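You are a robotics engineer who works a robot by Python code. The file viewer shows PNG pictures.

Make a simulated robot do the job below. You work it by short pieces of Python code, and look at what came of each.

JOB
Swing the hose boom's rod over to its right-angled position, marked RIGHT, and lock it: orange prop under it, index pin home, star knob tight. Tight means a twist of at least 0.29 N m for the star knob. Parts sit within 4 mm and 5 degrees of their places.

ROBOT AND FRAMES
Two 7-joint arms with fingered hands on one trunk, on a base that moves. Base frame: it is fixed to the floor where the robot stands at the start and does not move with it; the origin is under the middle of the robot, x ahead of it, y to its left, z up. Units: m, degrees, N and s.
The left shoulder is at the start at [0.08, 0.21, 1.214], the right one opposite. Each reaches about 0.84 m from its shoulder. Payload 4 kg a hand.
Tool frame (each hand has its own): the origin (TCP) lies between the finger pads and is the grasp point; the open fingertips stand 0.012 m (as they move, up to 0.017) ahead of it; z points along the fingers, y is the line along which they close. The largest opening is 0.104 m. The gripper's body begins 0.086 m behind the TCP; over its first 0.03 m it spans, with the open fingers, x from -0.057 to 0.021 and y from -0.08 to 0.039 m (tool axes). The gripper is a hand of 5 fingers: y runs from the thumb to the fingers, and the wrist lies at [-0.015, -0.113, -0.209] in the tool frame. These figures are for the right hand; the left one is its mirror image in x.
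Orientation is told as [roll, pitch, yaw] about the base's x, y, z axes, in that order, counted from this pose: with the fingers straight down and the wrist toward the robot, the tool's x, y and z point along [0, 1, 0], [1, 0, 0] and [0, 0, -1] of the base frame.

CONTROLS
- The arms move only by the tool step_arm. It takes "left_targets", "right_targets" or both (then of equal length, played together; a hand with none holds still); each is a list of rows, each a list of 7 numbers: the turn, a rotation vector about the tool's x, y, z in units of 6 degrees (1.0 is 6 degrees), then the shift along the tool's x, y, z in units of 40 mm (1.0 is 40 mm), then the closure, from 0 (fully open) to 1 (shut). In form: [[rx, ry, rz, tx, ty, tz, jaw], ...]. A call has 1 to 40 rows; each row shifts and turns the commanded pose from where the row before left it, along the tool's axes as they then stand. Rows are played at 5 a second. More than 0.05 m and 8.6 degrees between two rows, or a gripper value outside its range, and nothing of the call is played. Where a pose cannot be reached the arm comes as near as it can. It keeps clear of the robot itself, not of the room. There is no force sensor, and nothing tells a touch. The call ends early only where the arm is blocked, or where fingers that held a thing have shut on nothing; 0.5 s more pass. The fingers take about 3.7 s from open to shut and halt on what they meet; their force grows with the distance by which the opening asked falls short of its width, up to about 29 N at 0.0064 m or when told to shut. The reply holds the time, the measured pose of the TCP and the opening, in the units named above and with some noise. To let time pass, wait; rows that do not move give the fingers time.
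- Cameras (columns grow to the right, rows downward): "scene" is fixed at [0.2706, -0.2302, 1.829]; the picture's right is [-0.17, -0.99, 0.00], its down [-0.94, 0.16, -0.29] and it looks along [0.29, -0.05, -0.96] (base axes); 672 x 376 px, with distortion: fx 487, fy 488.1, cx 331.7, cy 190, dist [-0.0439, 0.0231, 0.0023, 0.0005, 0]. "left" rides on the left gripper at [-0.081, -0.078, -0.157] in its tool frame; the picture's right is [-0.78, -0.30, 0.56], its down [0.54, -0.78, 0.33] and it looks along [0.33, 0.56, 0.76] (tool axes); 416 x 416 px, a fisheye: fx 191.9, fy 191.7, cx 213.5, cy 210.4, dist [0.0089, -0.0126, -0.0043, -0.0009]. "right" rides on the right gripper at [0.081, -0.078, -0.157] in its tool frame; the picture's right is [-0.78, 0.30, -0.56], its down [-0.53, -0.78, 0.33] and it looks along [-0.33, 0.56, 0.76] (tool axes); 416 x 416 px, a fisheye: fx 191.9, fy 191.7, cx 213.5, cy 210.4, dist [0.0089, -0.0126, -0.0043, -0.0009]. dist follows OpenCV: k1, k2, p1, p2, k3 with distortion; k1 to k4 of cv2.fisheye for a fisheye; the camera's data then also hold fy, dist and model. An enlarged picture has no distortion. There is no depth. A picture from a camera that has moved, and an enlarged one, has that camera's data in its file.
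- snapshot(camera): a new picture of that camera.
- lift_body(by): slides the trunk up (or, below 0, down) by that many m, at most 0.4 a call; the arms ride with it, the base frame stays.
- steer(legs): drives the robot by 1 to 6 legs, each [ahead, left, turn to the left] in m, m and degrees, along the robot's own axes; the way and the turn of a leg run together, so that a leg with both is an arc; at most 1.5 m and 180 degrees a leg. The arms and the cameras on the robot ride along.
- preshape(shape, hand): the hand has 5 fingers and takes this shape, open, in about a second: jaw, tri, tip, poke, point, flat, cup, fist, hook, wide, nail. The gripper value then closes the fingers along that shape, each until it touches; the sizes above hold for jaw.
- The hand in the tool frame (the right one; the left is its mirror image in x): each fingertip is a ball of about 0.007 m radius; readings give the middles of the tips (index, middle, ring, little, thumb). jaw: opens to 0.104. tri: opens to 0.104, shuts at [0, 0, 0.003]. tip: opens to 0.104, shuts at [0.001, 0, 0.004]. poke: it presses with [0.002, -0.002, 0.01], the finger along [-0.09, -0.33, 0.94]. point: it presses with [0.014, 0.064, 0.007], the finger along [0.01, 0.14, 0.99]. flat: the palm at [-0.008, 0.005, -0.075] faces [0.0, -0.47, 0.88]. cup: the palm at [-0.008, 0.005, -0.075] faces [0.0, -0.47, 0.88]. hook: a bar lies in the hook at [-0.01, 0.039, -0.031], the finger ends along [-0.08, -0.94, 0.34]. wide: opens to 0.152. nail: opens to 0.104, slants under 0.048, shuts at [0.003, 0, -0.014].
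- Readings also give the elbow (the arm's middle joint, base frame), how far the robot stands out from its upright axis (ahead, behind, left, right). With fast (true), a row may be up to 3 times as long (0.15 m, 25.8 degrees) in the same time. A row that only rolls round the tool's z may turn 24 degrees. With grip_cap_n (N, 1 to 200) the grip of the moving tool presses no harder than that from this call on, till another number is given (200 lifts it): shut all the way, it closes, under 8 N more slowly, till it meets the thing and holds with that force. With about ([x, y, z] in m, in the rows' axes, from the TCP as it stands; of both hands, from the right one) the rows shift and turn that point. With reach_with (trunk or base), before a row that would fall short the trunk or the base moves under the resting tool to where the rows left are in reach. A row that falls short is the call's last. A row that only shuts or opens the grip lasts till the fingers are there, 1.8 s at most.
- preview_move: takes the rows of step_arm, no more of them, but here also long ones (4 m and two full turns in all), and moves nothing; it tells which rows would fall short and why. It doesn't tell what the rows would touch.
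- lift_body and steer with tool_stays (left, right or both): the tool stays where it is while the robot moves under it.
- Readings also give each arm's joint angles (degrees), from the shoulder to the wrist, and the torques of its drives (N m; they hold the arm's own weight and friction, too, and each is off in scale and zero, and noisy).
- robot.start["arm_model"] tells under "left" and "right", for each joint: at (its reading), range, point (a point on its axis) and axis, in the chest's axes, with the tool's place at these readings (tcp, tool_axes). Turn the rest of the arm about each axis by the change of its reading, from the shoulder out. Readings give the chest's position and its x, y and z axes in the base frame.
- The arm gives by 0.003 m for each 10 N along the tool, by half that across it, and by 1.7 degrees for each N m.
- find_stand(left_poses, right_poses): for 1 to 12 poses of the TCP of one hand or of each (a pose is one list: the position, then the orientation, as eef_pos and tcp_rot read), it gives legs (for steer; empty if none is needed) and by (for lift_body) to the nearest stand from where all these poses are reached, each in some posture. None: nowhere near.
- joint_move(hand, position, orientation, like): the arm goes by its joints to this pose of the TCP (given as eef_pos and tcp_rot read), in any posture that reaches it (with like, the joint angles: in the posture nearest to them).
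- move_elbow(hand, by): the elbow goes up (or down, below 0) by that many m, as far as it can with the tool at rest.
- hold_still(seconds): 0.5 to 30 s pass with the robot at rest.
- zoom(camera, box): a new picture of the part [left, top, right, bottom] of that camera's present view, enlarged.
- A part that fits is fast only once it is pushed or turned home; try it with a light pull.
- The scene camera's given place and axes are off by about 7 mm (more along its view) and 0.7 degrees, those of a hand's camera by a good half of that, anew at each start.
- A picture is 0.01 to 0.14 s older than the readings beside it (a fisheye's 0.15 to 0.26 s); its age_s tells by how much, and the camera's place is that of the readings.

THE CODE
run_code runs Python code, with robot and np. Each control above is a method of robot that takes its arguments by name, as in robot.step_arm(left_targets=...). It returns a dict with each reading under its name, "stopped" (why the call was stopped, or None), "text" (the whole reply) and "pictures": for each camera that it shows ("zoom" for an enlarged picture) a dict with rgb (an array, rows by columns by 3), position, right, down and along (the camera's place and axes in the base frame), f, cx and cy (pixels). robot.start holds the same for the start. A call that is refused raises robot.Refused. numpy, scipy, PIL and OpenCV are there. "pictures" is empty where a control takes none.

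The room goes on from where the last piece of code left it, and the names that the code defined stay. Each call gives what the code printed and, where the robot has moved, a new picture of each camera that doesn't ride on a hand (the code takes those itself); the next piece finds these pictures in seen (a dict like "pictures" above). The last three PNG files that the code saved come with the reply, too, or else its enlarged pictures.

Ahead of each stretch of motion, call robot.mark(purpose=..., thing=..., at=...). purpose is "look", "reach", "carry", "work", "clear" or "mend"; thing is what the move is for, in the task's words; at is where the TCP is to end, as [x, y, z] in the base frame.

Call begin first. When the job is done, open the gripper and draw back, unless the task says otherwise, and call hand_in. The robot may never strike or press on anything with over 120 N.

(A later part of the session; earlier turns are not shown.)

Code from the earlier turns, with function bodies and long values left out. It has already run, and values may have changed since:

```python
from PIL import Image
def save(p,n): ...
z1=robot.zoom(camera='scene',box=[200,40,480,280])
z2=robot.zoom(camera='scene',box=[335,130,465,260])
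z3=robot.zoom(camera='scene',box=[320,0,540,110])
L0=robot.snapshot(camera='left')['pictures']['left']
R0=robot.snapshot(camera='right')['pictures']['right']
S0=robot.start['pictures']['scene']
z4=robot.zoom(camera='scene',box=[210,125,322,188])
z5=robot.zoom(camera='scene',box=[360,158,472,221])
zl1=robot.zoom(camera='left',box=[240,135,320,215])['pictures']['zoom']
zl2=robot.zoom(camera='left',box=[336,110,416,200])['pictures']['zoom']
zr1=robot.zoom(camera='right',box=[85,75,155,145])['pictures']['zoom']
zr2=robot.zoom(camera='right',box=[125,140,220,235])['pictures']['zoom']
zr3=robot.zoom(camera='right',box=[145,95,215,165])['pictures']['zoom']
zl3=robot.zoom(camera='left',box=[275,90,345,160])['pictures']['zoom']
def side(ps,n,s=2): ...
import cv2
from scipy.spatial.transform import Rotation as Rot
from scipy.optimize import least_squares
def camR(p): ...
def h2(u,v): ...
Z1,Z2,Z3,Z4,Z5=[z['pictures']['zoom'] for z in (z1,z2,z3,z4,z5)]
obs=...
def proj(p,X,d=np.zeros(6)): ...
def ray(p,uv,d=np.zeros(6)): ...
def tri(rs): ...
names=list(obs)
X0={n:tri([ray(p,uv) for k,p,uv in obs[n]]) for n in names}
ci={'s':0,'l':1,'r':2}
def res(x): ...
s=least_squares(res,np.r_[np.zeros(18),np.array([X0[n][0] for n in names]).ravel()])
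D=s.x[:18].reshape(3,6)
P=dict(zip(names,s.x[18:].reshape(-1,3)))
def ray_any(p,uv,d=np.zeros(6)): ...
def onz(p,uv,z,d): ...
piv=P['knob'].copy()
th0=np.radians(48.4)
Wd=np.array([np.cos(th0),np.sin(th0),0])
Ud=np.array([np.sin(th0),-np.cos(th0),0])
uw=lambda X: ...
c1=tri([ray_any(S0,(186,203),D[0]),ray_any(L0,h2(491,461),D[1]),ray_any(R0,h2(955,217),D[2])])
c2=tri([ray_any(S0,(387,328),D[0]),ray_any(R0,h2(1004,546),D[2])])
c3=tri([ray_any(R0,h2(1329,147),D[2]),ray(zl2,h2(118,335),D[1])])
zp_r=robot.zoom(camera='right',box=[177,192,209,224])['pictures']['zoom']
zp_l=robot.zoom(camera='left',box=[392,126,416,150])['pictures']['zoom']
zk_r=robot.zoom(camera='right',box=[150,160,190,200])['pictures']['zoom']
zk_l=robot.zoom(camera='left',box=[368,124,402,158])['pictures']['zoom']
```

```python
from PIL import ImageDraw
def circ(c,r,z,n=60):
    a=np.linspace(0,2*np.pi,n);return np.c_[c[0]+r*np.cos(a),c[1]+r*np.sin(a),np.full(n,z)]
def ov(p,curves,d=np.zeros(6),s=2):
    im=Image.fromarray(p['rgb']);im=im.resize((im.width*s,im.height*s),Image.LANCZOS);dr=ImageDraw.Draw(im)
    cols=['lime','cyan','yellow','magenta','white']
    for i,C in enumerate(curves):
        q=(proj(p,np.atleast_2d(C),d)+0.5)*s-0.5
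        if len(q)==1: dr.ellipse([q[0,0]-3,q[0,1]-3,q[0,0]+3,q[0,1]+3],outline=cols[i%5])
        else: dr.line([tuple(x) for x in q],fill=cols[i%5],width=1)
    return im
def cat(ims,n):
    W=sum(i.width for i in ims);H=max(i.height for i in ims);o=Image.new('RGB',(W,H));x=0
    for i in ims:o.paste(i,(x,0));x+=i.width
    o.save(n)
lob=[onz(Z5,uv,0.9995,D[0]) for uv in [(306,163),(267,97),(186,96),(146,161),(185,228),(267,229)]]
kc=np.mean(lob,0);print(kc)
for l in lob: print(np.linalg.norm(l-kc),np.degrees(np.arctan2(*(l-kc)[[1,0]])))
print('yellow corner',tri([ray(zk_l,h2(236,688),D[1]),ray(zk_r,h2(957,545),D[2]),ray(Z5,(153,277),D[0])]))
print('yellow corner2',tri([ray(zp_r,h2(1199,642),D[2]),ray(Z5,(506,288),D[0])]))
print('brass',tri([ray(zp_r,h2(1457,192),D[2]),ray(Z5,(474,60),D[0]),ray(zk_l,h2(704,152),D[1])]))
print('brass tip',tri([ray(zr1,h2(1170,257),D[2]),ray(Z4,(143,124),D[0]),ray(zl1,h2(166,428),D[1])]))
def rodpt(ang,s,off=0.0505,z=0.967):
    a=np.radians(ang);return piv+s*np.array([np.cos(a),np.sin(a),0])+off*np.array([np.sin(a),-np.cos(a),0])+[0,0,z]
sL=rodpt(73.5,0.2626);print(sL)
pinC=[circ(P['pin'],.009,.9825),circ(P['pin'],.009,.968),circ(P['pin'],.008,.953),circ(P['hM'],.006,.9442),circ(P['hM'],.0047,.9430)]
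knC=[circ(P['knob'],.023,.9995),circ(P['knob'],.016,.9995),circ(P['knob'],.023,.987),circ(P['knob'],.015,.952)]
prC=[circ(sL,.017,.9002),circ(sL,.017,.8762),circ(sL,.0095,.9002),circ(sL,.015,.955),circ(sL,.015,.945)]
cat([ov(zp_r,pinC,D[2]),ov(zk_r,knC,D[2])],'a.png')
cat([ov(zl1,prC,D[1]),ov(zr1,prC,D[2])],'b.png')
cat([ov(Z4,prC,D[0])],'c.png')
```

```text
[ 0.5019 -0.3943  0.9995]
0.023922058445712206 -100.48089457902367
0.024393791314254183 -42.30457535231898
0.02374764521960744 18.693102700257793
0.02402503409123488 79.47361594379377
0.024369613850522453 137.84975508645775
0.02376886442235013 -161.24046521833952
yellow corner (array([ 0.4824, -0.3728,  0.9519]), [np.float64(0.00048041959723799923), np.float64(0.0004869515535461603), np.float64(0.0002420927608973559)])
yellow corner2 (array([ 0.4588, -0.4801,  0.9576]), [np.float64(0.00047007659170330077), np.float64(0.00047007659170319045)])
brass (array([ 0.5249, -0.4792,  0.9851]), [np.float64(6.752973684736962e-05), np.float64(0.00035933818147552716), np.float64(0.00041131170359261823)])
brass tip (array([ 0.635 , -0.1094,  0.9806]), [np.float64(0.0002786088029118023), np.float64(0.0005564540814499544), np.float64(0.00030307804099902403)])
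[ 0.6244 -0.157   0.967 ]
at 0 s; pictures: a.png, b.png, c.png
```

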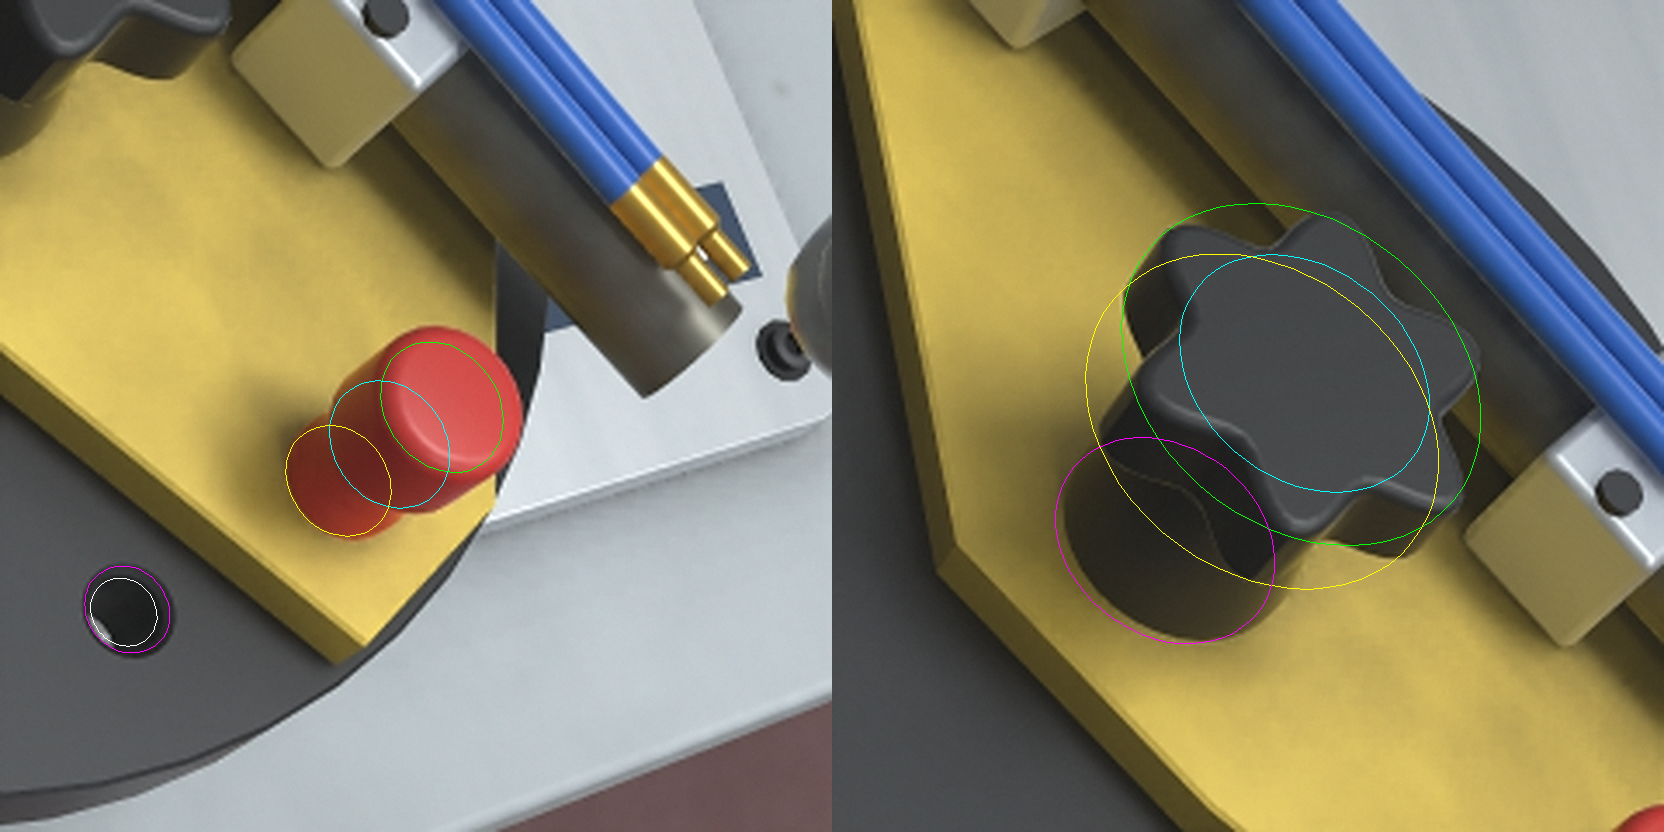

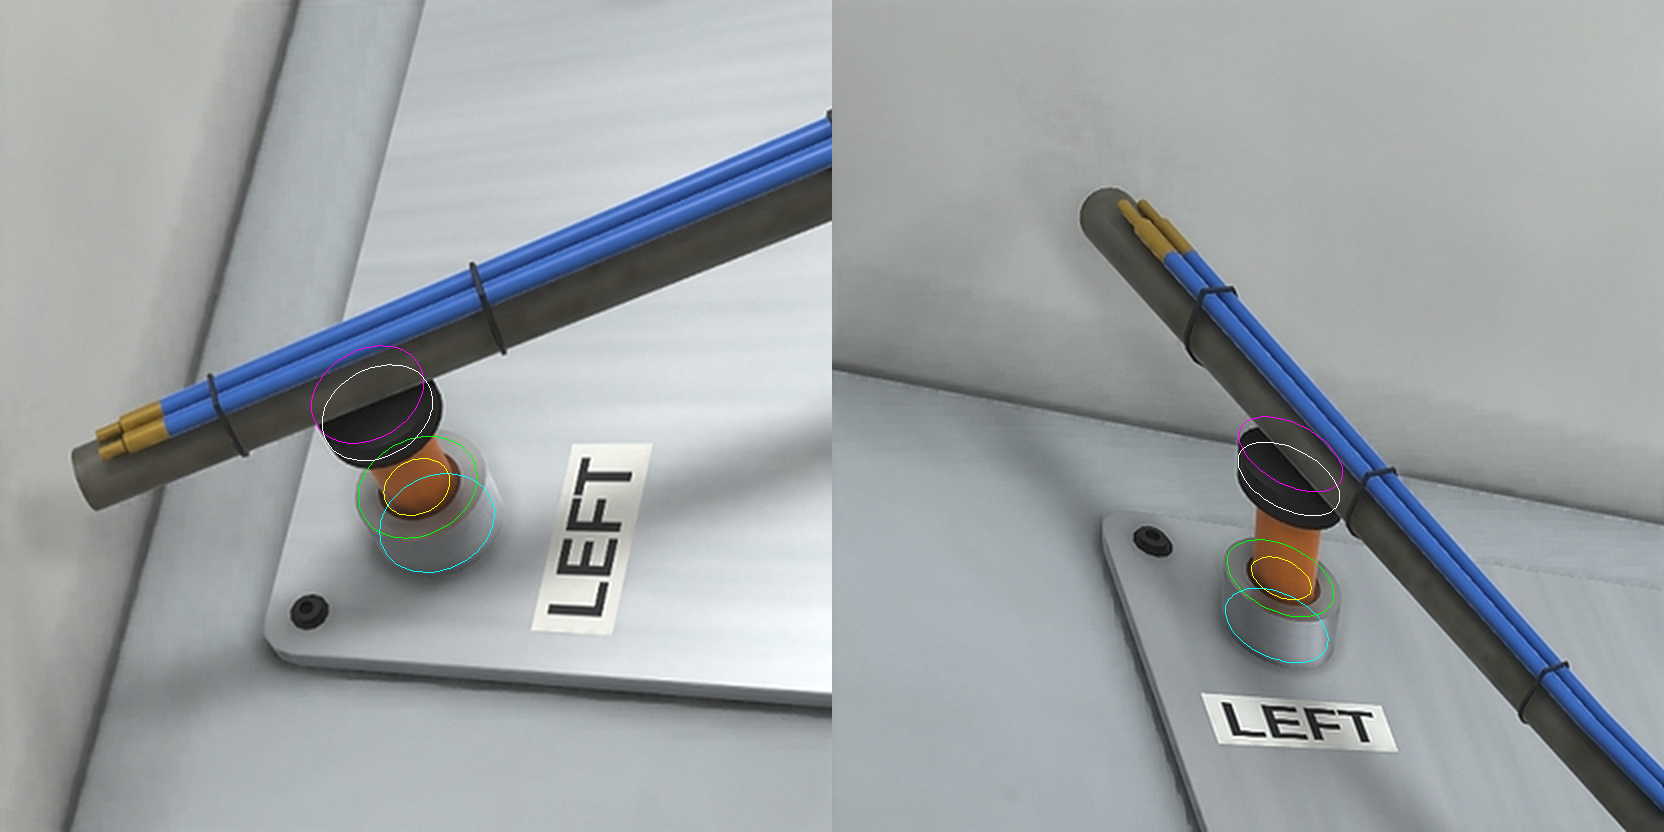

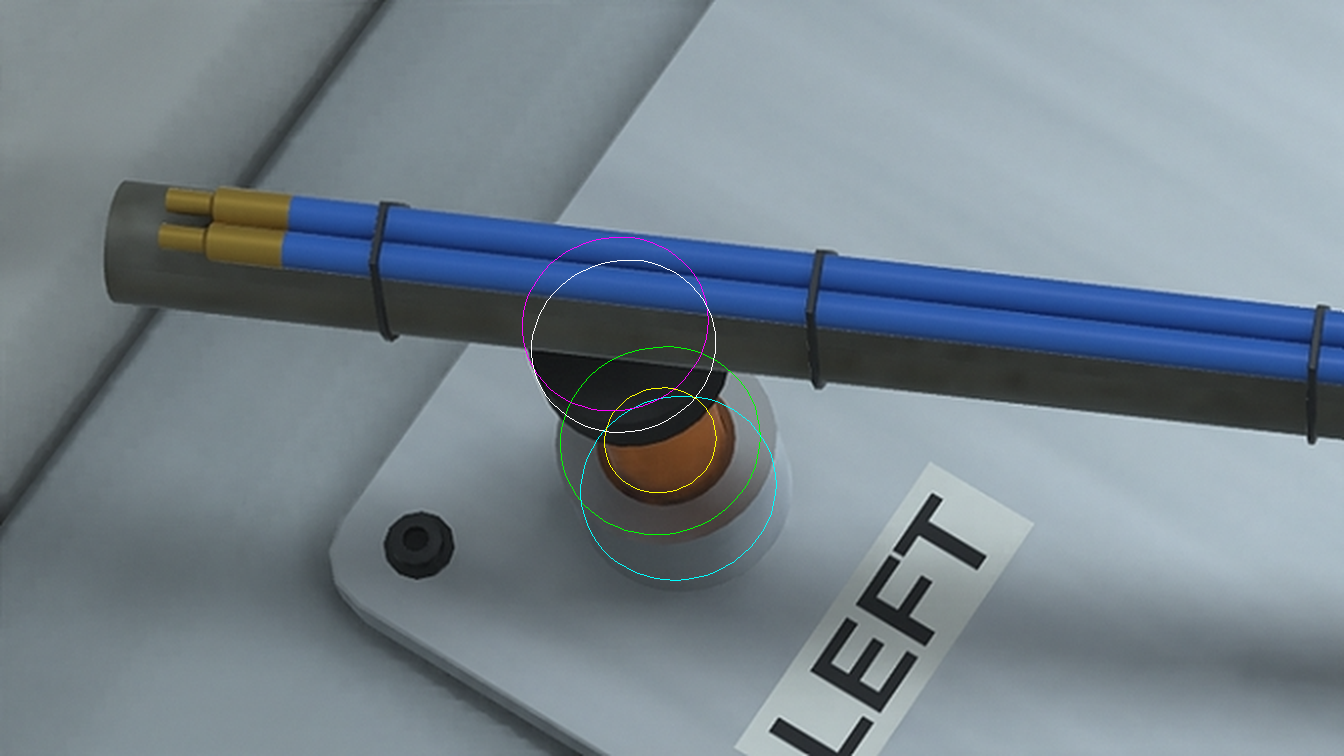

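```python
AM=robot.start['arm_model']
R00=np.array([[0,1,0],[1,0,0],[0,0,-1.]]).T
def Rrpy(r,p,y): return Rot.from_euler('xyz',[r,p,y],degrees=True).as_matrix()@R00
def rpy(R): return Rot.from_matrix(R@R00.T).as_euler('xyz',degrees=True)
def Ry(y): return Rrpy(0,0,y)
def fk(h,q,cp,cR):
    m=AM[h];R=np.eye(3);t=np.zeros(3);pts=[];ax=[]
    for i in range(7):
        p=R@np.array(m['point'][i])+t;a=R@np.array(m['axis'][i]);a/=np.linalg.norm(a)
        pts.append(cR@p+cp);ax.append(cR@a)
        Q=Rot.from_rotvec(a*np.radians(q[i]-m['at'][i])).as_matrix()
        R=Q@R;t=Q@(t-p)+p
    return cR@(R@np.array(m['tcp'])+t)+cp,cR@R@np.array(m['tool_axes']).T,np.array(pts),np.array(ax)
def jac(h,q,cp,cR):
    p,R,pts,ax=fk(h,q,cp,cR);return np.vstack([np.cross(ax,p-pts).T,ax.T])
def ik(h,p,R,q0,cp,cR,it=150):
    q=np.array(q0,float);rg=np.array(AM[h]['range'])
    for _ in range(it):
        pp,RR,pts,ax=fk(h,q,cp,cR);J=np.vstack([np.cross(ax,pp-pts).T,ax.T*0.3])
        e=np.r_[p-pp,0.3*Rot.from_matrix(R@RR.T).as_rotvec()];n=np.linalg.norm(e)
        if n<1e-5:break
        if n>0.02:e*=0.02/n
        q=np.clip(q+np.degrees(J.T@np.linalg.solve(J@J.T+1e-4*np.eye(6),e)),rg[:,0],rg[:,1])
    return q,n,pts
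piv=np.array([0.5016,-0.3944,0])
sockL=np.array([0.6240,-0.1578,0.9002]);sockR=P['sockR'].copy()
def at(p,z): return np.array([p[0],p[1],z])
keysL=[(rodpt(73.5,.22,z=1.05),-16.5),(rodpt(73.5,.22,z=.97),-16.5),(rodpt(48.5,.22,z=.97),-41.5),(at(sockL,1.02),-30),(at(sockL,.95),-30),(at(sockL,1.08),-30),(at(sockR,1.08),-30),(at(sockR,.95),-30),(rodpt(23.5,.22,z=.97),-66.5)]
keysR=[(at(piv,1.05),-71),(at(piv,1.0),-71),(at(piv,1.0),-11),(at(piv,1.0),49),(at(P['pin'],.98),-15),(at(P['hR'],1.05),-15),(at(P['hR'],.98),-15)]
for (u,w,hd,lift) in [(-.57,-.08,-41.6,0),(-.57,-.08,-41.6,0.1)]:
    b=piv+u*Ud+w*Wd;cp=at(b,1.214+lift);cR=Rot.from_euler('z',hd,degrees=True).as_matrix();print('stand',b,hd,lift)
    for h,keys in (('left',keysL),('right',keysR)):
        q=robot.start[h+'_joint angles']
        for p,y in keys:
            q,n,pts=ik(h,p,Ry(y),q,cp,cR);print(h,y,np.round(q),round(n,4),'elbow',uw(pts[3]),'wrist',uw(pts[5]))
print(robot.find_stand(left_poses=[list(p)+[0,0,y] for p,y in keysL],right_poses=[list(p)+[0,0,y] for p,y in keysR]))
```

```text
stand [ 0.0222 -0.0758  0.    ] -41.6 0
left -16.5 [-32.  65.  56. 103. -50. -93. -25.] 0.0 elbow [-0.2738 -0.022   1.0765] wrist [-0.1568  0.1861  1.2592]
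left -16.5 [-36.  53.  65. 103. -41. -84. -22.] 0.0 elbow [-0.3127 -0.0222  1.0286] wrist [-0.1568  0.1861  1.1792]
left -41.5 [-19.  62.  60.  78. -30. -82. -41.] 0.0 elbow [-0.2512  0.0288  1.0668] wrist [-0.0634  0.2349  1.1792]
left -30 [-23.  61.  60. 105. -35. -98. -44.] 0.0 elbow [-0.262   0.0163  1.059 ] wrist [-0.1798  0.2501  1.2292]
left -30 [-27.  51.  69. 104. -27. -89. -43.] 0.0 elbow [-0.2967  0.0102  1.0208] wrist [-0.1798  0.2501  1.1592]
left -30 [ -19.   69.   53.  103.  -41. -105.  -44.] 0.0 elbow [-0.2364  0.0259  1.097 ] wrist [-0.1798  0.2501  1.2892]
left -30 [ -8.  84.  49.  43. -45. -75. -13.] 0.0 elbow [-0.2001  0.0768  1.169 ] wrist [0.0419 0.2086 1.2892]
left -30 [ -9.  70.  53.  44. -41. -63. -14.] 0.0 elbow [-0.2198  0.0724  1.1015] wrist [0.0419 0.2086 1.1592]
left -66.5 [ -6.  74.  55.  42. -23. -77. -54.] 0.0 elbow [-0.2103  0.0874  1.1191] wrist [0.0418 0.2397 1.1792]
right -71 [ -14.   85.  -70.   56.   36. -105.   87.] 0.0 elbow [-0.1981 -0.2333  1.1828] wrist [-0.1063  0.0426  1.2592]
right -71 [ -13.   80.  -72.   57.   34. -101.   90.] 0.0 elbow [-0.2014 -0.2377  1.1563] wrist [-0.1063  0.0426  1.2092]
right -11 [  6.  76. -72.  74.  52. -71.  33.] 0.0 elbow [-0.206  -0.3387  1.1376] wrist [-0.0901 -0.0707  1.2092]
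right 49 [  1.  78. -62.  46.  90. -77. -52.] 0.0 elbow [-0.2009 -0.3108  1.1436] wrist [ 0.0161 -0.1133  1.2092]
right -15 [ 15.  74. -73.  73.  52. -68.  29.] 0.0 elbow [-0.2205 -0.3813  1.1262] wrist [-0.0612 -0.1341  1.1892]
right -15 [ 19.  79. -69.  89.  55. -81.  38.] 0.0 elbow [-0.2199 -0.3992  1.1526] wrist [-0.1264 -0.134   1.2592]
right -15 [ 20.  71. -76.  90.  48. -74.  39.] 0.0 elbow [-0.234  -0.4047  1.1146] wrist [-0.1264 -0.134   1.1892]
stand [ 0.0222 -0.0758  0.    ] -41.6 0.1
left -16.5 [-37.  49.  65. 103. -37. -82. -19.] 0.0 elbow [-0.3255 -0.0135  1.1106] wrist [-0.1568  0.1861  1.2592]
left -16.5 [-41.  39.  72.  98. -30. -71. -15.] 0.0 elbow [-0.3665 -0.0033  1.0768] wrist [-0.1568  0.1861  1.1792]
left -41.5 [-19.  50.  61.  72. -20. -70. -41.] 0.0 elbow [-0.2849  0.0417  1.1158] wrist [-0.0634  0.2349  1.1792]
left -30 [-27.  43.  67. 103. -20. -86. -38.] 0.0 elbow [-0.3222  0.0246  1.0905] wrist [-0.1798  0.2501  1.2292]
left -30 [-32.  35.  74.  97. -13. -75. -37.] 0.0 elbow [-0.3591  0.0278  1.0653] wrist [-0.1798  0.2501  1.1592]
left -30 [-23.  51.  60. 105. -26. -95. -40.] 0.0 elbow [-0.2885  0.0272  1.1192] wrist [-0.1798  0.2501  1.2892]
left -30 [ -9.  72.  50.  45. -40. -66. -14.] 0.0 elbow [-0.2156  0.0746  1.2111] wrist [0.0419 0.2086 1.2892]
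left -30 [ -6.  63.  52.  34. -37. -50. -12.] 0.0 elbow [-0.2342  0.0899  1.1653] wrist [0.0419 0.2086 1.1592]
left -66.5 [ -3.  65.  54.  35. -17. -65. -57.] 0.0 elbow [-0.2257  0.1024  1.1778] wrist [0.0418 0.2397 1.1792]
right -71 [-15.  72. -68.  56.  26. -98.  90.] 0.0 elbow [-0.2135 -0.2347  1.2146] wrist [-0.1063  0.0426  1.2592]
right -71 [-15.  67. -70.  53.  23. -93.  92.] 0.0 elbow [-0.2221 -0.2344  1.1935] wrist [-0.1063  0.0426  1.2092]
right -11 [  7.  65. -76.  70.  42. -61.  34.] 0.0 elbow [-0.2262 -0.3376  1.1836] wrist [-0.0901 -0.0707  1.2092]
right 49 [  0.  70. -66.  41.  91. -68. -60.] 0.0 elbow [-0.2135 -0.3073  1.2033] wrist [ 0.0161 -0.1133  1.2092]
right -15 [ 15.  64. -78.  68.  45. -57.  29.] 0.0 elbow [-0.2393 -0.3762  1.1783] wrist [-0.0612 -0.1341  1.1892]
right -15 [ 21.  67. -77.  89.  44. -71.  38.] 0.0 elbow [-0.2428 -0.4033  1.193 ] wrist [-0.1264 -0.134   1.2592]
right -15 [ 22.  60. -83.  85.  37. -63.  38.] 0.0 elbow [-0.2604 -0.4017  1.1609] wrist [-0.1264 -0.134   1.1892]
{'stopped': None, 'text': 'legs: [[0.15, 0.0, 0.0], [0.0, 0.0, -60.0]]\nby: 0.1', 'legs': [[0.15, 0.0, 0.0], [0.0, 0.0, -60.0]], 'by': 0.1, 'pictures': {}}
at 0 s; pictures: scene
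```

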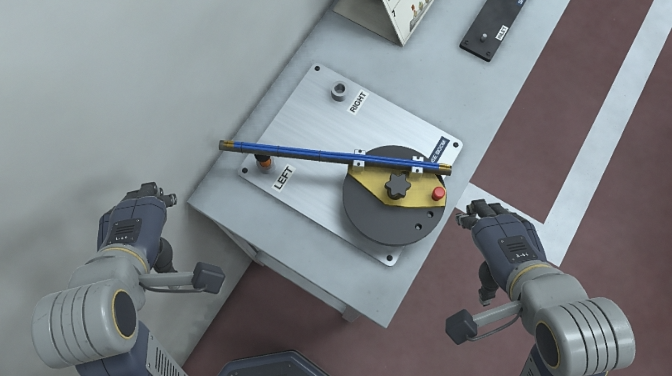

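```python
for uv in [(1185,795),(1310,708),(1400,730),(1335,690),(1385,645),(1660,470),(1240,690),(1420,630)]:
    c,v=ray_any(R0,h2(*uv),D[2]);print(uv,v,'floor',onz(R0,h2(*uv),0,D[2]),'z=1',onz(R0,h2(*uv),1.0,D[2]))
za=robot.zoom(camera='right',box=[160,290,300,416])['pictures']['zoom']
side([za],'a.png')
```

```text
(1185, 795) [-0.3939 -0.4945 -0.7748] floor [-0.4016 -1.2036  0.    ] z=1 [ 0.1068 -0.5654  1.    ]
(1310, 708) [-0.0903 -0.6985 -0.7099] floor [ 0.0975 -1.6561  0.    ] z=1 [ 0.2247 -0.6723  1.    ]
(1400, 730) [-0.1046 -0.8382 -0.5352] floor [ 0.0082 -2.4184  0.    ] z=1 [ 0.2036 -0.8523  1.    ]
(1335, 690) [-0.0313 -0.7325 -0.6801] floor [ 0.2038 -1.7781  0.    ] z=1 [ 0.2498 -0.7011  1.    ]
(1385, 645) [ 0.104  -0.7875 -0.6074] floor [ 0.4881 -2.0655  0.    ] z=1 [ 0.3169 -0.769   1.    ]
(1660, 470) [ 0.4421 -0.8933  0.0816] floor [-6.8335 13.9728  0.    ] z=1 [-1.4127  3.0198  1.    ]
(1240, 690) [-0.0918 -0.5645 -0.8203] floor [ 0.1175 -1.2689  0.    ] z=1 [ 0.2294 -0.5808  1.    ]
(1420, 630) [ 0.152  -0.8278 -0.5401] floor [ 0.6326 -2.3746  0.    ] z=1 [ 0.3511 -0.842   1.    ]
at 0 s; pictures: a.png
```

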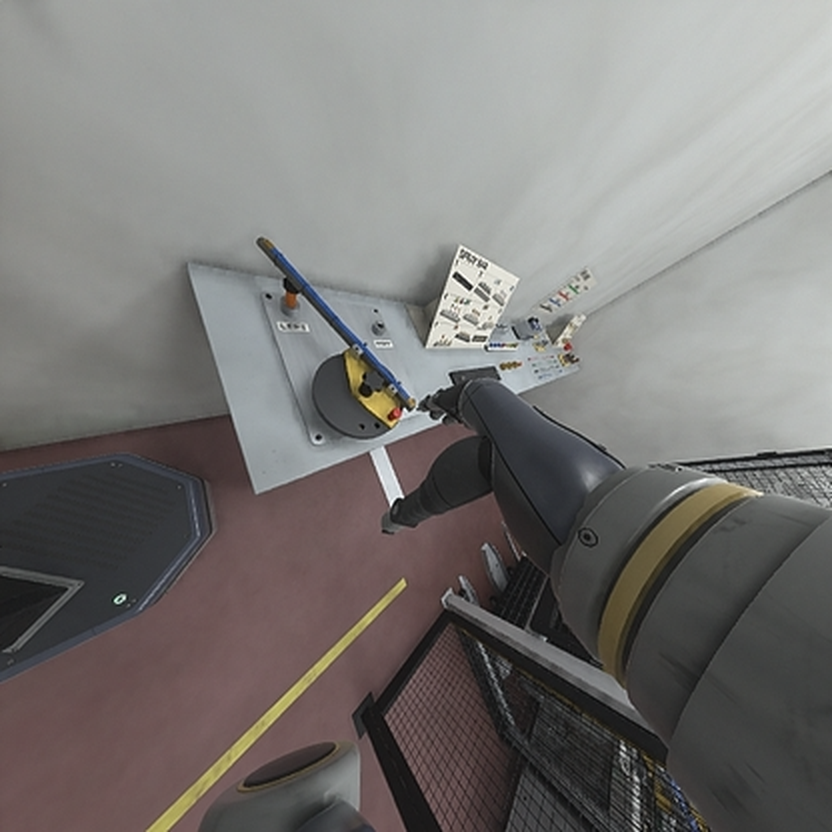

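```python
robot.mark(purpose='reach',thing='star knob',at=[0.5016,-0.3944,0.998])
r=robot.steer(legs=[[0.045,-0.065,-41.6]])
print(r['text'])
r=robot.preshape(shape='tri',hand='right')
r=robot.preshape(shape='tri',hand='left')
print(r['text'])
S1=robot.snapshot(camera='scene')['pictures']['scene'];print({k:v for k,v in S1.items() if k!='rgb'})
L1=robot.snapshot(camera='left')['pictures']['left'];R1=robot.snapshot(camera='right')['pictures']['right']
side([L1,R1],'h.png')
```

```text
t: 2.7
left_eef_pos: [0.3122, -0.3853, 1.1886]
left_tcp_rot: [0.2, 0.1, -41.0]
left_width: 0.1038
left_shape: jaw
left_fingertips: [[-0.0063, 0.0585, 0.0031], [0.0104, 0.0595, 0.0041], [0.0281, 0.0607, 0.0001], [0.0428, 0.0571, -0.0186], [0.0005, -0.0593, 0.0017]]
left_joint angles: [-69.8, 78.0, 29.3, 94.9, -68.5, -113.5, -5.0]
left_joint torques: [0.03, 12.28, -2.83, 2.06, -0.03, 0.94, 0.01]
left_elbow: [0.1045, -0.2368, 1.1359]
right_eef_pos: [-0.0223, -0.6392, 1.1524]
right_tcp_rot: [0.2, 0.0, -41.0]
right_width: 0.1037
right_shape: jaw
right_fingertips: [[0.0064, 0.0578, 0.0025], [-0.0115, 0.0595, 0.0036], [-0.0285, 0.0595, -0.0001], [-0.0423, 0.0567, -0.0191], [-0.0003, -0.0587, 0.0013]]
right_joint angles: [86.1, 70.2, -28.9, 106.3, 77.4, -115.3, 0.7]
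right_joint torques: [-0.06, 10.01, 2.45, 0.02, -0.15, 0.93, 0.1]
right_elbow: [-0.232, -0.497, 1.0982]
trunk travel left (down, up): [-0.589, 0.251]
robot x, y, heading: [0.0177, -0.0756, -40.9]
stands out: [0.502, 0.27, 0.29, 0.553]
chest position: [0.0185, -0.0794, 1.2147]
chest axes: [[0.7549, -0.6558, -0.0015], [0.6558, 0.7549, 0.0025], [-0.0005, -0.0029, 1.0]]
t: 4.5
left_eef_pos: [0.3137, -0.3844, 1.1882]
left_tcp_rot: [0.2, 0.2, -41.0]
left_width: 0.102
left_shape: tri
left_fingertips: [[-0.0078, 0.0573, 0.0032], [0.0089, 0.0593, 0.0037], [0.0246, -0.0082, -0.0498], [0.0359, -0.0091, -0.0541], [0.0005, -0.0593, 0.0017]]
left_joint angles: [-69.8, 78.0, 29.4, 95.0, -68.5, -113.5, -5.0]
left_joint torques: [-0.09, 12.66, -3.3, 2.05, -0.08, 0.86, 0.06]
left_elbow: [0.1045, -0.2368, 1.1359]
right_eef_pos: [-0.0191, -0.6392, 1.1529]
right_tcp_rot: [0.2, 0.0, -41.0]
right_width: 0.1022
right_shape: tri
right_fingertips: [[0.0081, 0.0582, 0.0032], [-0.0094, 0.059, 0.0039], [-0.0249, -0.0075, -0.0556], [-0.0364, -0.0082, -0.0611], [-0.0001, -0.0608, 0.0015]]
right_joint angles: [86.1, 70.2, -28.9, 106.4, 77.4, -115.4, 0.8]
right_joint torques: [-0.2, 9.86, 2.55, 0.04, -0.15, 0.79, 0.06]
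right_elbow: [-0.232, -0.497, 1.0982]
trunk travel left (down, up): [-0.589, 0.251]
robot x, y, heading: [0.0178, -0.0757, -40.9]
stands out: [0.502, 0.27, 0.29, 0.552]
chest position: [0.0189, -0.0792, 1.2147]
chest axes: [[0.755, -0.6558, -0.0016], [0.6558, 0.755, 0.0021], [-0.0002, -0.0027, 1.0]]
{'position': array([ 0.2706, -0.2302,  1.829 ]), 'right': array([-0.1676, -0.9859,  0.    ]), 'down': array([-0.9432,  0.1603, -0.291 ]), 'along': array([ 0.2869, -0.0488, -0.9567]), 'f': 487.0, 'cx': 331.7, 'cy': 190.0, 'fy': 488.1, 'dist': array([-0.0439,  0.0231,  0.0023,  0.0005,  0.    ]), 'model': 'radial', 'age_s': 0.095}
at 4 s; pictures: scene, h.png
```

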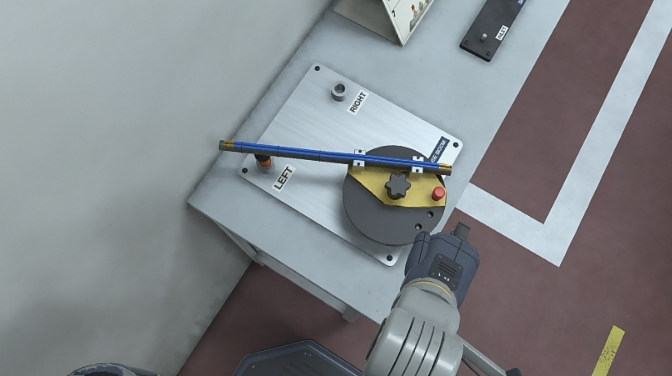

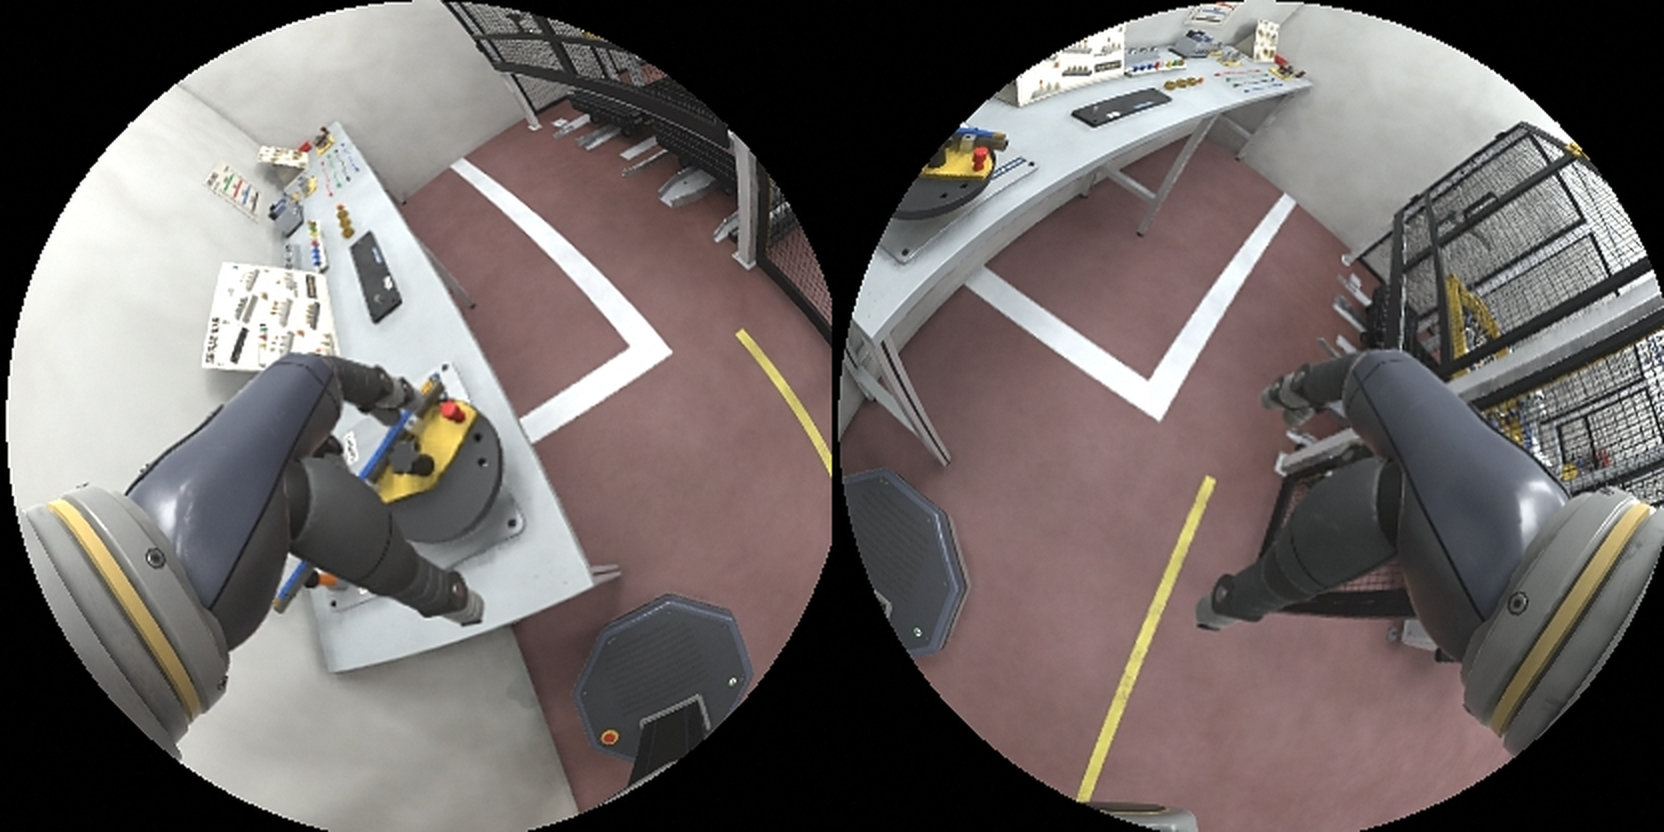

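```python
from scipy.interpolate import PchipInterpolator
LOG=[];last=r
CMD={h:dict(p=np.array(r[h+'_eef_pos']),R=Rrpy(*r[h+'_tcp_rot']),j=0.0) for h in ('left','right')}
def jw(w): return float(np.clip(1-w/0.104,0,1))
def path(h,wps,n,ease=True):
    # wps: (pos, yaw or rpy, jaw) ; smooth curve through them
    c=CMD[h];pts=[np.r_[c['p'],rpy(c['R']),c['j']]]
    for p,o,j in wps:
        o=[0,0,o] if np.isscalar(o) else o;pts.append(np.r_[p,o,pts[-1][6] if j is None else j])
    pts=np.array(pts);d=np.diff(pts,axis=0)
    s=np.r_[0,np.cumsum(np.maximum(np.maximum(np.linalg.norm(d[:,:3],axis=1),np.linalg.norm(d[:,3:6],axis=1)*0.004),1e-4)**0.75)]
    f=PchipInterpolator(s/s[-1],pts);t=np.arange(1,n+1)/n
    if ease:t=0.35*t+0.65*(3*t**2-2*t**3)
    return [(x[:3],Rrpy(*x[3:6]),float(np.clip(x[6],0,1))) for x in f(t)]
def rows(h,poses):
    p,R=CMD[h]['p'],CMD[h]['R'];o=[]
    for p2,R2,j in poses:
        o.append([float(x) for x in np.r_[np.degrees(Rot.from_matrix(R.T@R2).as_rotvec())/6,R.T@(p2-p)/0.04,j]]);p,R=p2,R2
    return o
def show(r,hs):
    print('t',r['t'],'stopped',r['stopped'],'chest z',r['chest position'][2])
    for h in hs:
        print(h,r[h+'_eef_pos'],r[h+'_tcp_rot'],'err mm',np.round((np.array(r[h+'_eef_pos'])-CMD[h]['p'])*1000,1),np.round(np.array(r[h+'_tcp_rot'])-rpy(CMD[h]['R']),1),'w',r[h+'_width'])
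        print('   q',r[h+'_joint angles'],'tau',r[h+'_joint torques'],'elbow',uw(np.array(r[h+'_elbow'])))
        print('   tips',[r[h+'_fingertips'][i] for i in (0,1,4)])
def go(left=None,right=None,tag='',**kw):
    global last
    a={h+'_targets':rows(h,x) for h,x in (('left',left),('right',right)) if x is not None}
    r=robot.step_arm(**a,**kw);last=r;LOG.append((tag,{k:v for k,v in r.items() if k!='pictures'}))
    hs=[]
    for h,x in (('left',left),('right',right)):
        if x is not None: CMD[h]=dict(p=np.array(x[-1][0]),R=x[-1][1],j=x[-1][2]);hs.append(h)
    show(r,hs)
    if r['stopped']: print(r['text'])
    return r
def prev(left=None,right=None):
    a={h+'_targets':rows(h,x) for h,x in (('left',left),('right',right)) if x is not None}
    print(robot.preview_move(**a)['text'])
def UW(u,w,z): return piv+u*Ud+w*Wd+np.array([0,0,z])
LOG.append(('free',{k:v for k,v in r.items() if k!='pictures'}))
pl=path('left',[(UW(-0.095,0.235,1.07),-38,jw(0.06))],15);pl+=[pl[-1]]*5
pr=path('right',[(at(piv,1.045),-71.3,jw(0.062))],20)
print(np.abs(np.array(rows('right',pr))).max(0),np.linalg.norm(np.array(rows('right',pr))[:,3:6],axis=1).max())
prev(pl,pr)
```

```text
[0.0008 0.0022 0.3337 0.9395 0.2517 0.1801 0.4038] 0.9671973078268814
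every row is in reach
left fingertips at the last pose, as now bent (base frame): [[0.627, -0.197, 1.067], [0.639, -0.185, 1.066], [0.596, -0.131, 1.119], [0.602, -0.121, 1.124], [0.54, -0.119, 1.067]]
right fingertips at the last pose, as now bent (base frame): [[0.526, -0.444, 1.041], [0.51, -0.451, 1.04], [0.474, -0.393, 1.099], [0.463, -0.396, 1.105], [0.481, -0.335, 1.042]]
at 4 s; pictures: scene
```

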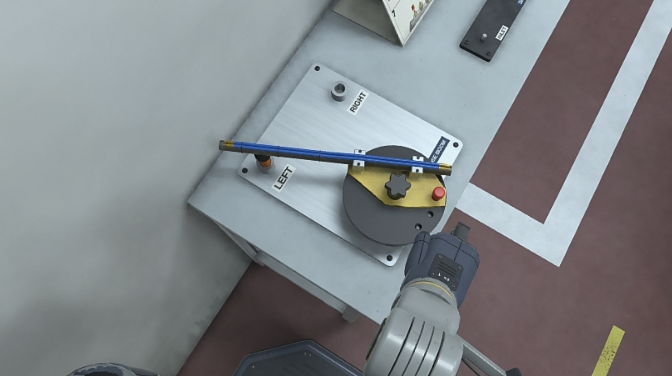

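```python
robot.mark(purpose='reach',thing='star knob',at=[0.5016,-0.3944,0.996])
r=go(pl,pr,tag='free')
def snap(c): return robot.snapshot(camera=c)['pictures'][c]
def proj_any(p,X,d=np.zeros(6)):
    if 'dist' not in p: return proj(p,X,d)
    R=camR(p)@Rot.from_rotvec(d[3:]).as_matrix();c=p['position']+camR(p)@d[:3];x=(np.atleast_2d(X)-c)@R
    K=np.array([[p['f'],0,p['cx']],[0,p['fy'],p['cy']],[0,0,1]])
    if p['model']=='fisheye': o=cv2.fisheye.projectPoints(x[None],np.zeros(3),np.zeros(3),K,np.array(p['dist']))[0]
    else: o=cv2.projectPoints(x,np.zeros(3),np.zeros(3),K,np.array(p['dist']))[0]
    return o.reshape(-1,2).squeeze()
DD={'scene':D[0],'left':D[1],'right':D[2]}
def zat(cam,X,half):
    p=snap(cam);u,v=proj_any(p,X,DD[cam]);H,W=p['rgb'].shape[:2]
    hx,hy=(half*672/376,half) if cam=='scene' else (half,half)
    return robot.zoom(camera=cam,box=[int(max(0,u-hx)),int(max(0,v-hy)),int(min(W,u+hx)),int(min(H,v+hy))])['pictures']['zoom']
side([snap('left'),snap('right')],'h.png')
k1=zat('right',at(piv,.99),55);k2=zat('left',at(piv,1.0),45)
def star(c,a0,z):
    a=np.linspace(0,2*np.pi,121);rr=0.020+0.004*np.cos(6*(a-np.radians(a0)));return np.c_[c[0]+rr*np.cos(a),c[1]+rr*np.sin(a),np.full(121,z)]
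cv=[star(piv,18.7,.9995),P['hM'],P['hR'],P['pin'],P['D'],P['F'],P['E'],P['F2']]
cat([ov(k2,cv,D[1]),ov(k1,cv,D[2])],'a.png')
```

```text
t 9.6 stopped None chest z 1.2111
left [0.5873, -0.1549, 1.0681] [0.0, 0.1, -38.1] err mm [ 0.7  0.7 -1.9] [ 0.   0.1 -0.1] w 0.0596
   q [-31.4, 86.3, 71.8, 109.8, -56.9, -96.2, -67.5] tau [-0.47, 10.89, -4.86, 1.51, 0.64, 0.24, 0.06] elbow [-0.2468 -0.0424  1.1864]
   tips [[-0.0081, 0.0367, 0.0039], [0.0084, 0.0369, 0.0033], [0.0, -0.0375, 0.0031]]
right [0.499, -0.3927, 1.0454] [-0.3, 0.2, -71.3] err mm [-2.6  1.7  0.4] [-0.3  0.2  0. ] w 0.0622
   q [-11.9, 94.6, -87.8, 57.3, 55.8, -99.4, 95.1] tau [0.21, 13.83, 3.28, -0.22, -0.67, -0.1, 0.06] elbow [-0.1953 -0.2467  1.2348]
   tips [[0.01, 0.0381, 0.004], [-0.0089, 0.0382, 0.0039], [0.0, -0.0392, 0.0033]]
at 10 s; pictures: scene, h.png, a.png
```

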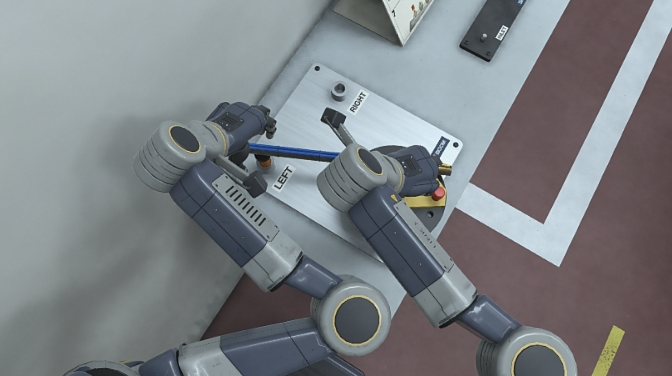

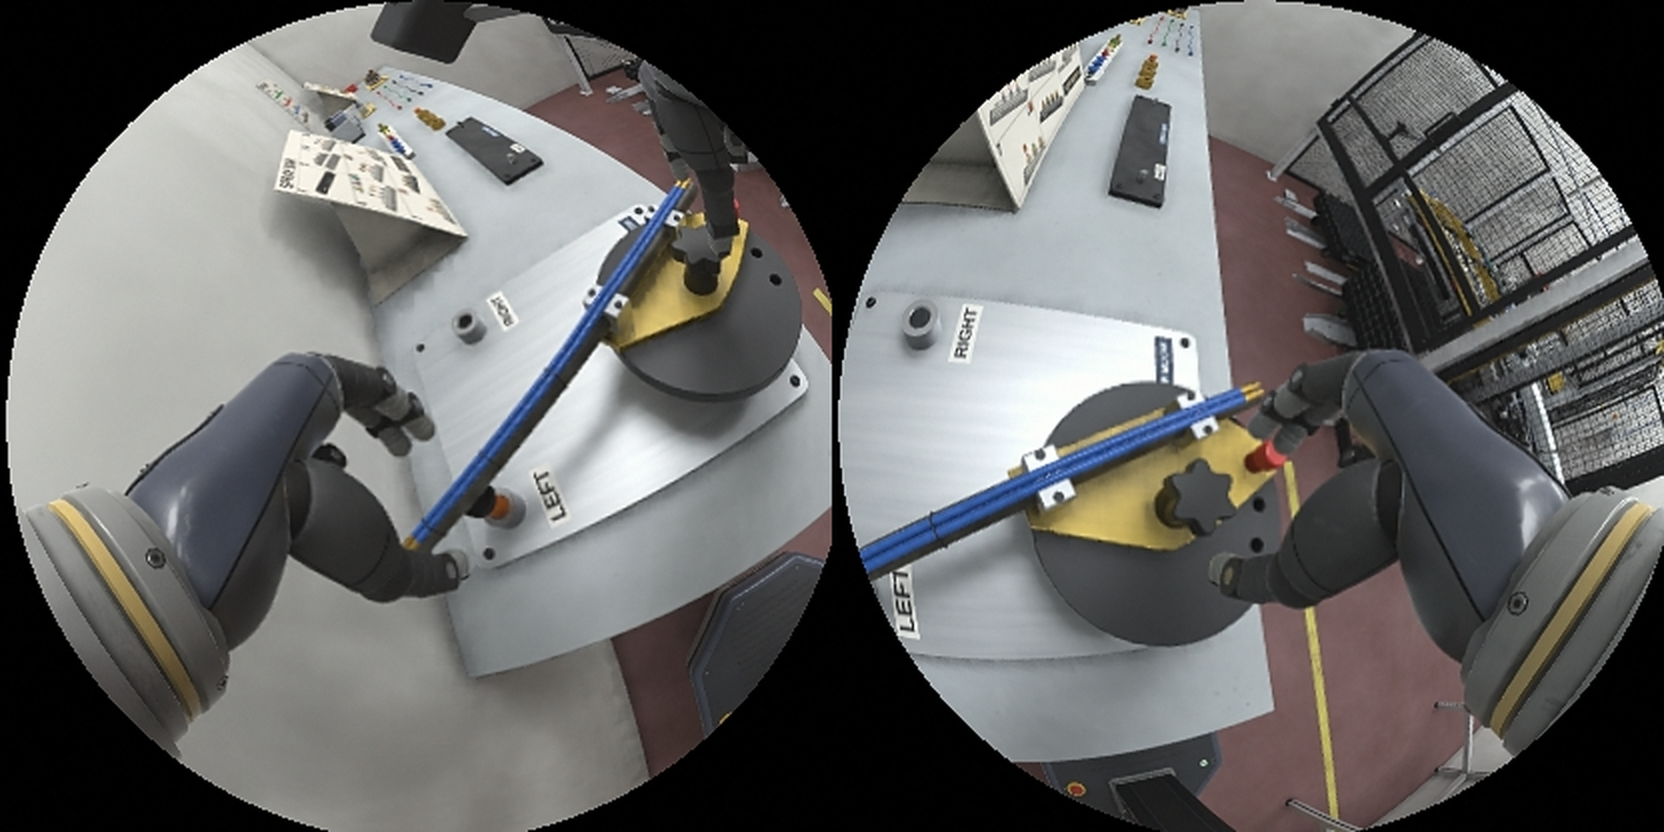

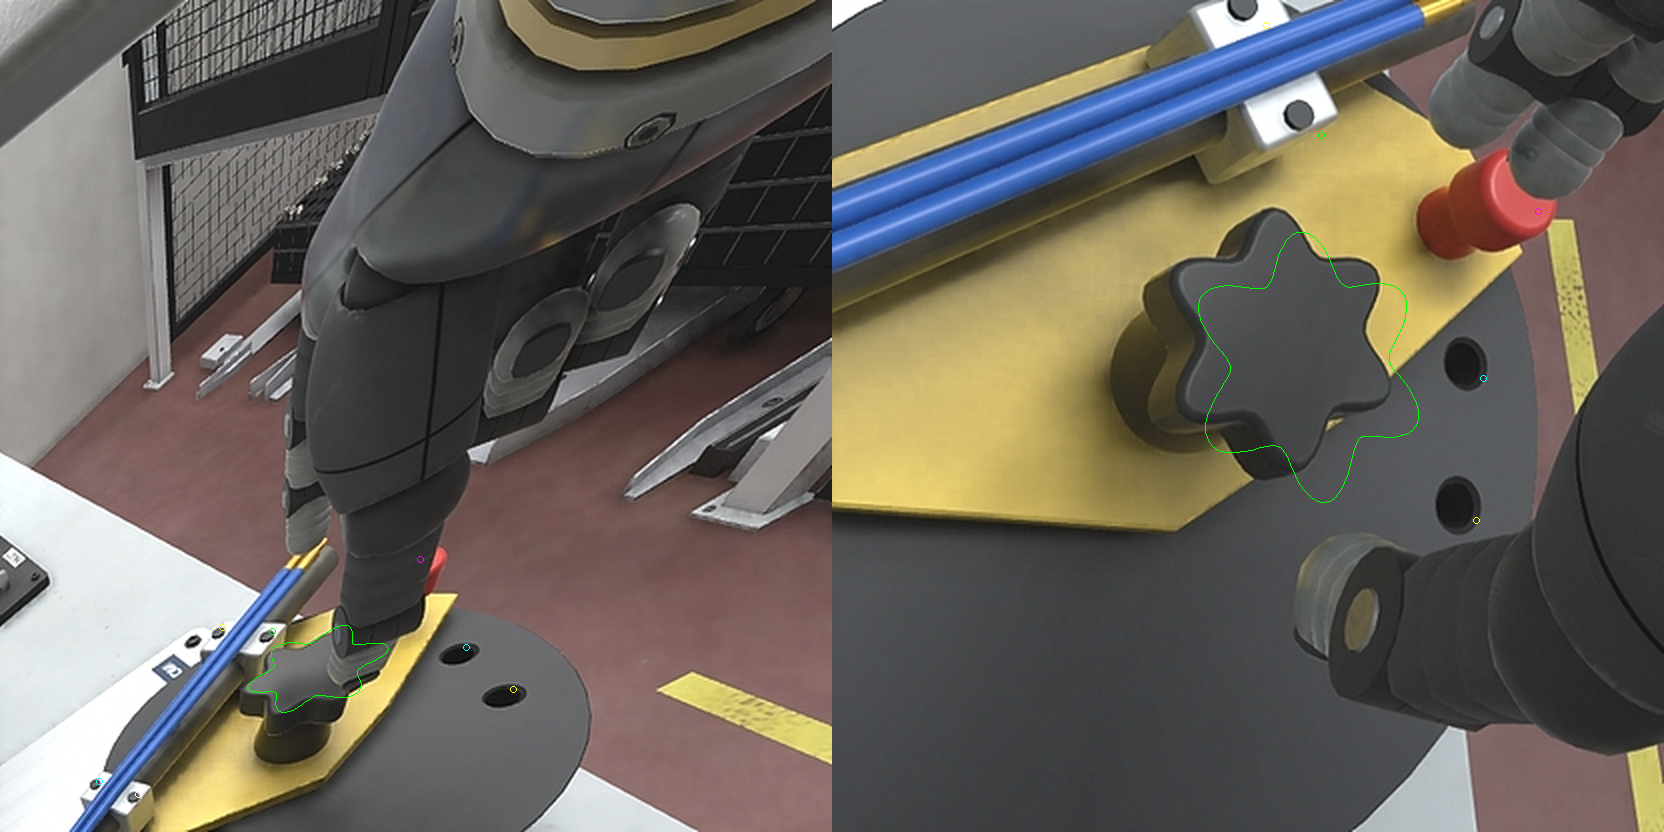

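```python
k1b=zat('right',at(piv,.99),55)
print({k:v for k,v in k1.items() if k!='rgb'});print({k:v for k,v in k1b.items() if k!='rgb'})
rr=robot.snapshot(camera='right');print(rr.keys(),rr['text'])
k3=zat('right',P['D'],40);k4=zat('right',sockR,35)
k5=zat('left',sockR,35);k6=zat('left',at(sockL,.9),40);k7=zat('left',P['D'],25)
side([k1b,k3],'a.png');side([k4,k5],'b.png');side([k6,k7],'c.png')
```

```text
{'position': array([ 0.5515, -0.2943,  1.202 ]), 'right': array([-0.636, -0.532,  0.559]), 'down': array([-0.7585,  0.5642, -0.3262]), 'along': array([-0.1419, -0.6315, -0.7623]), 'f': 622.0, 'cx': 316.2, 'cy': 42.8, 'age_s': 0.221}
{'position': array([ 0.5515, -0.2943,  1.202 ]), 'right': array([-0.636, -0.532,  0.559]), 'down': array([-0.7585,  0.5642, -0.3262]), 'along': array([-0.1419, -0.6315, -0.7623]), 'f': 622.0, 'cx': 316.2, 'cy': 42.8, 'age_s': 0.221}
dict_keys(['stopped', 'text', 'taken', 'pictures']) taken
at 10 s; pictures: a.png, b.png, c.png
```

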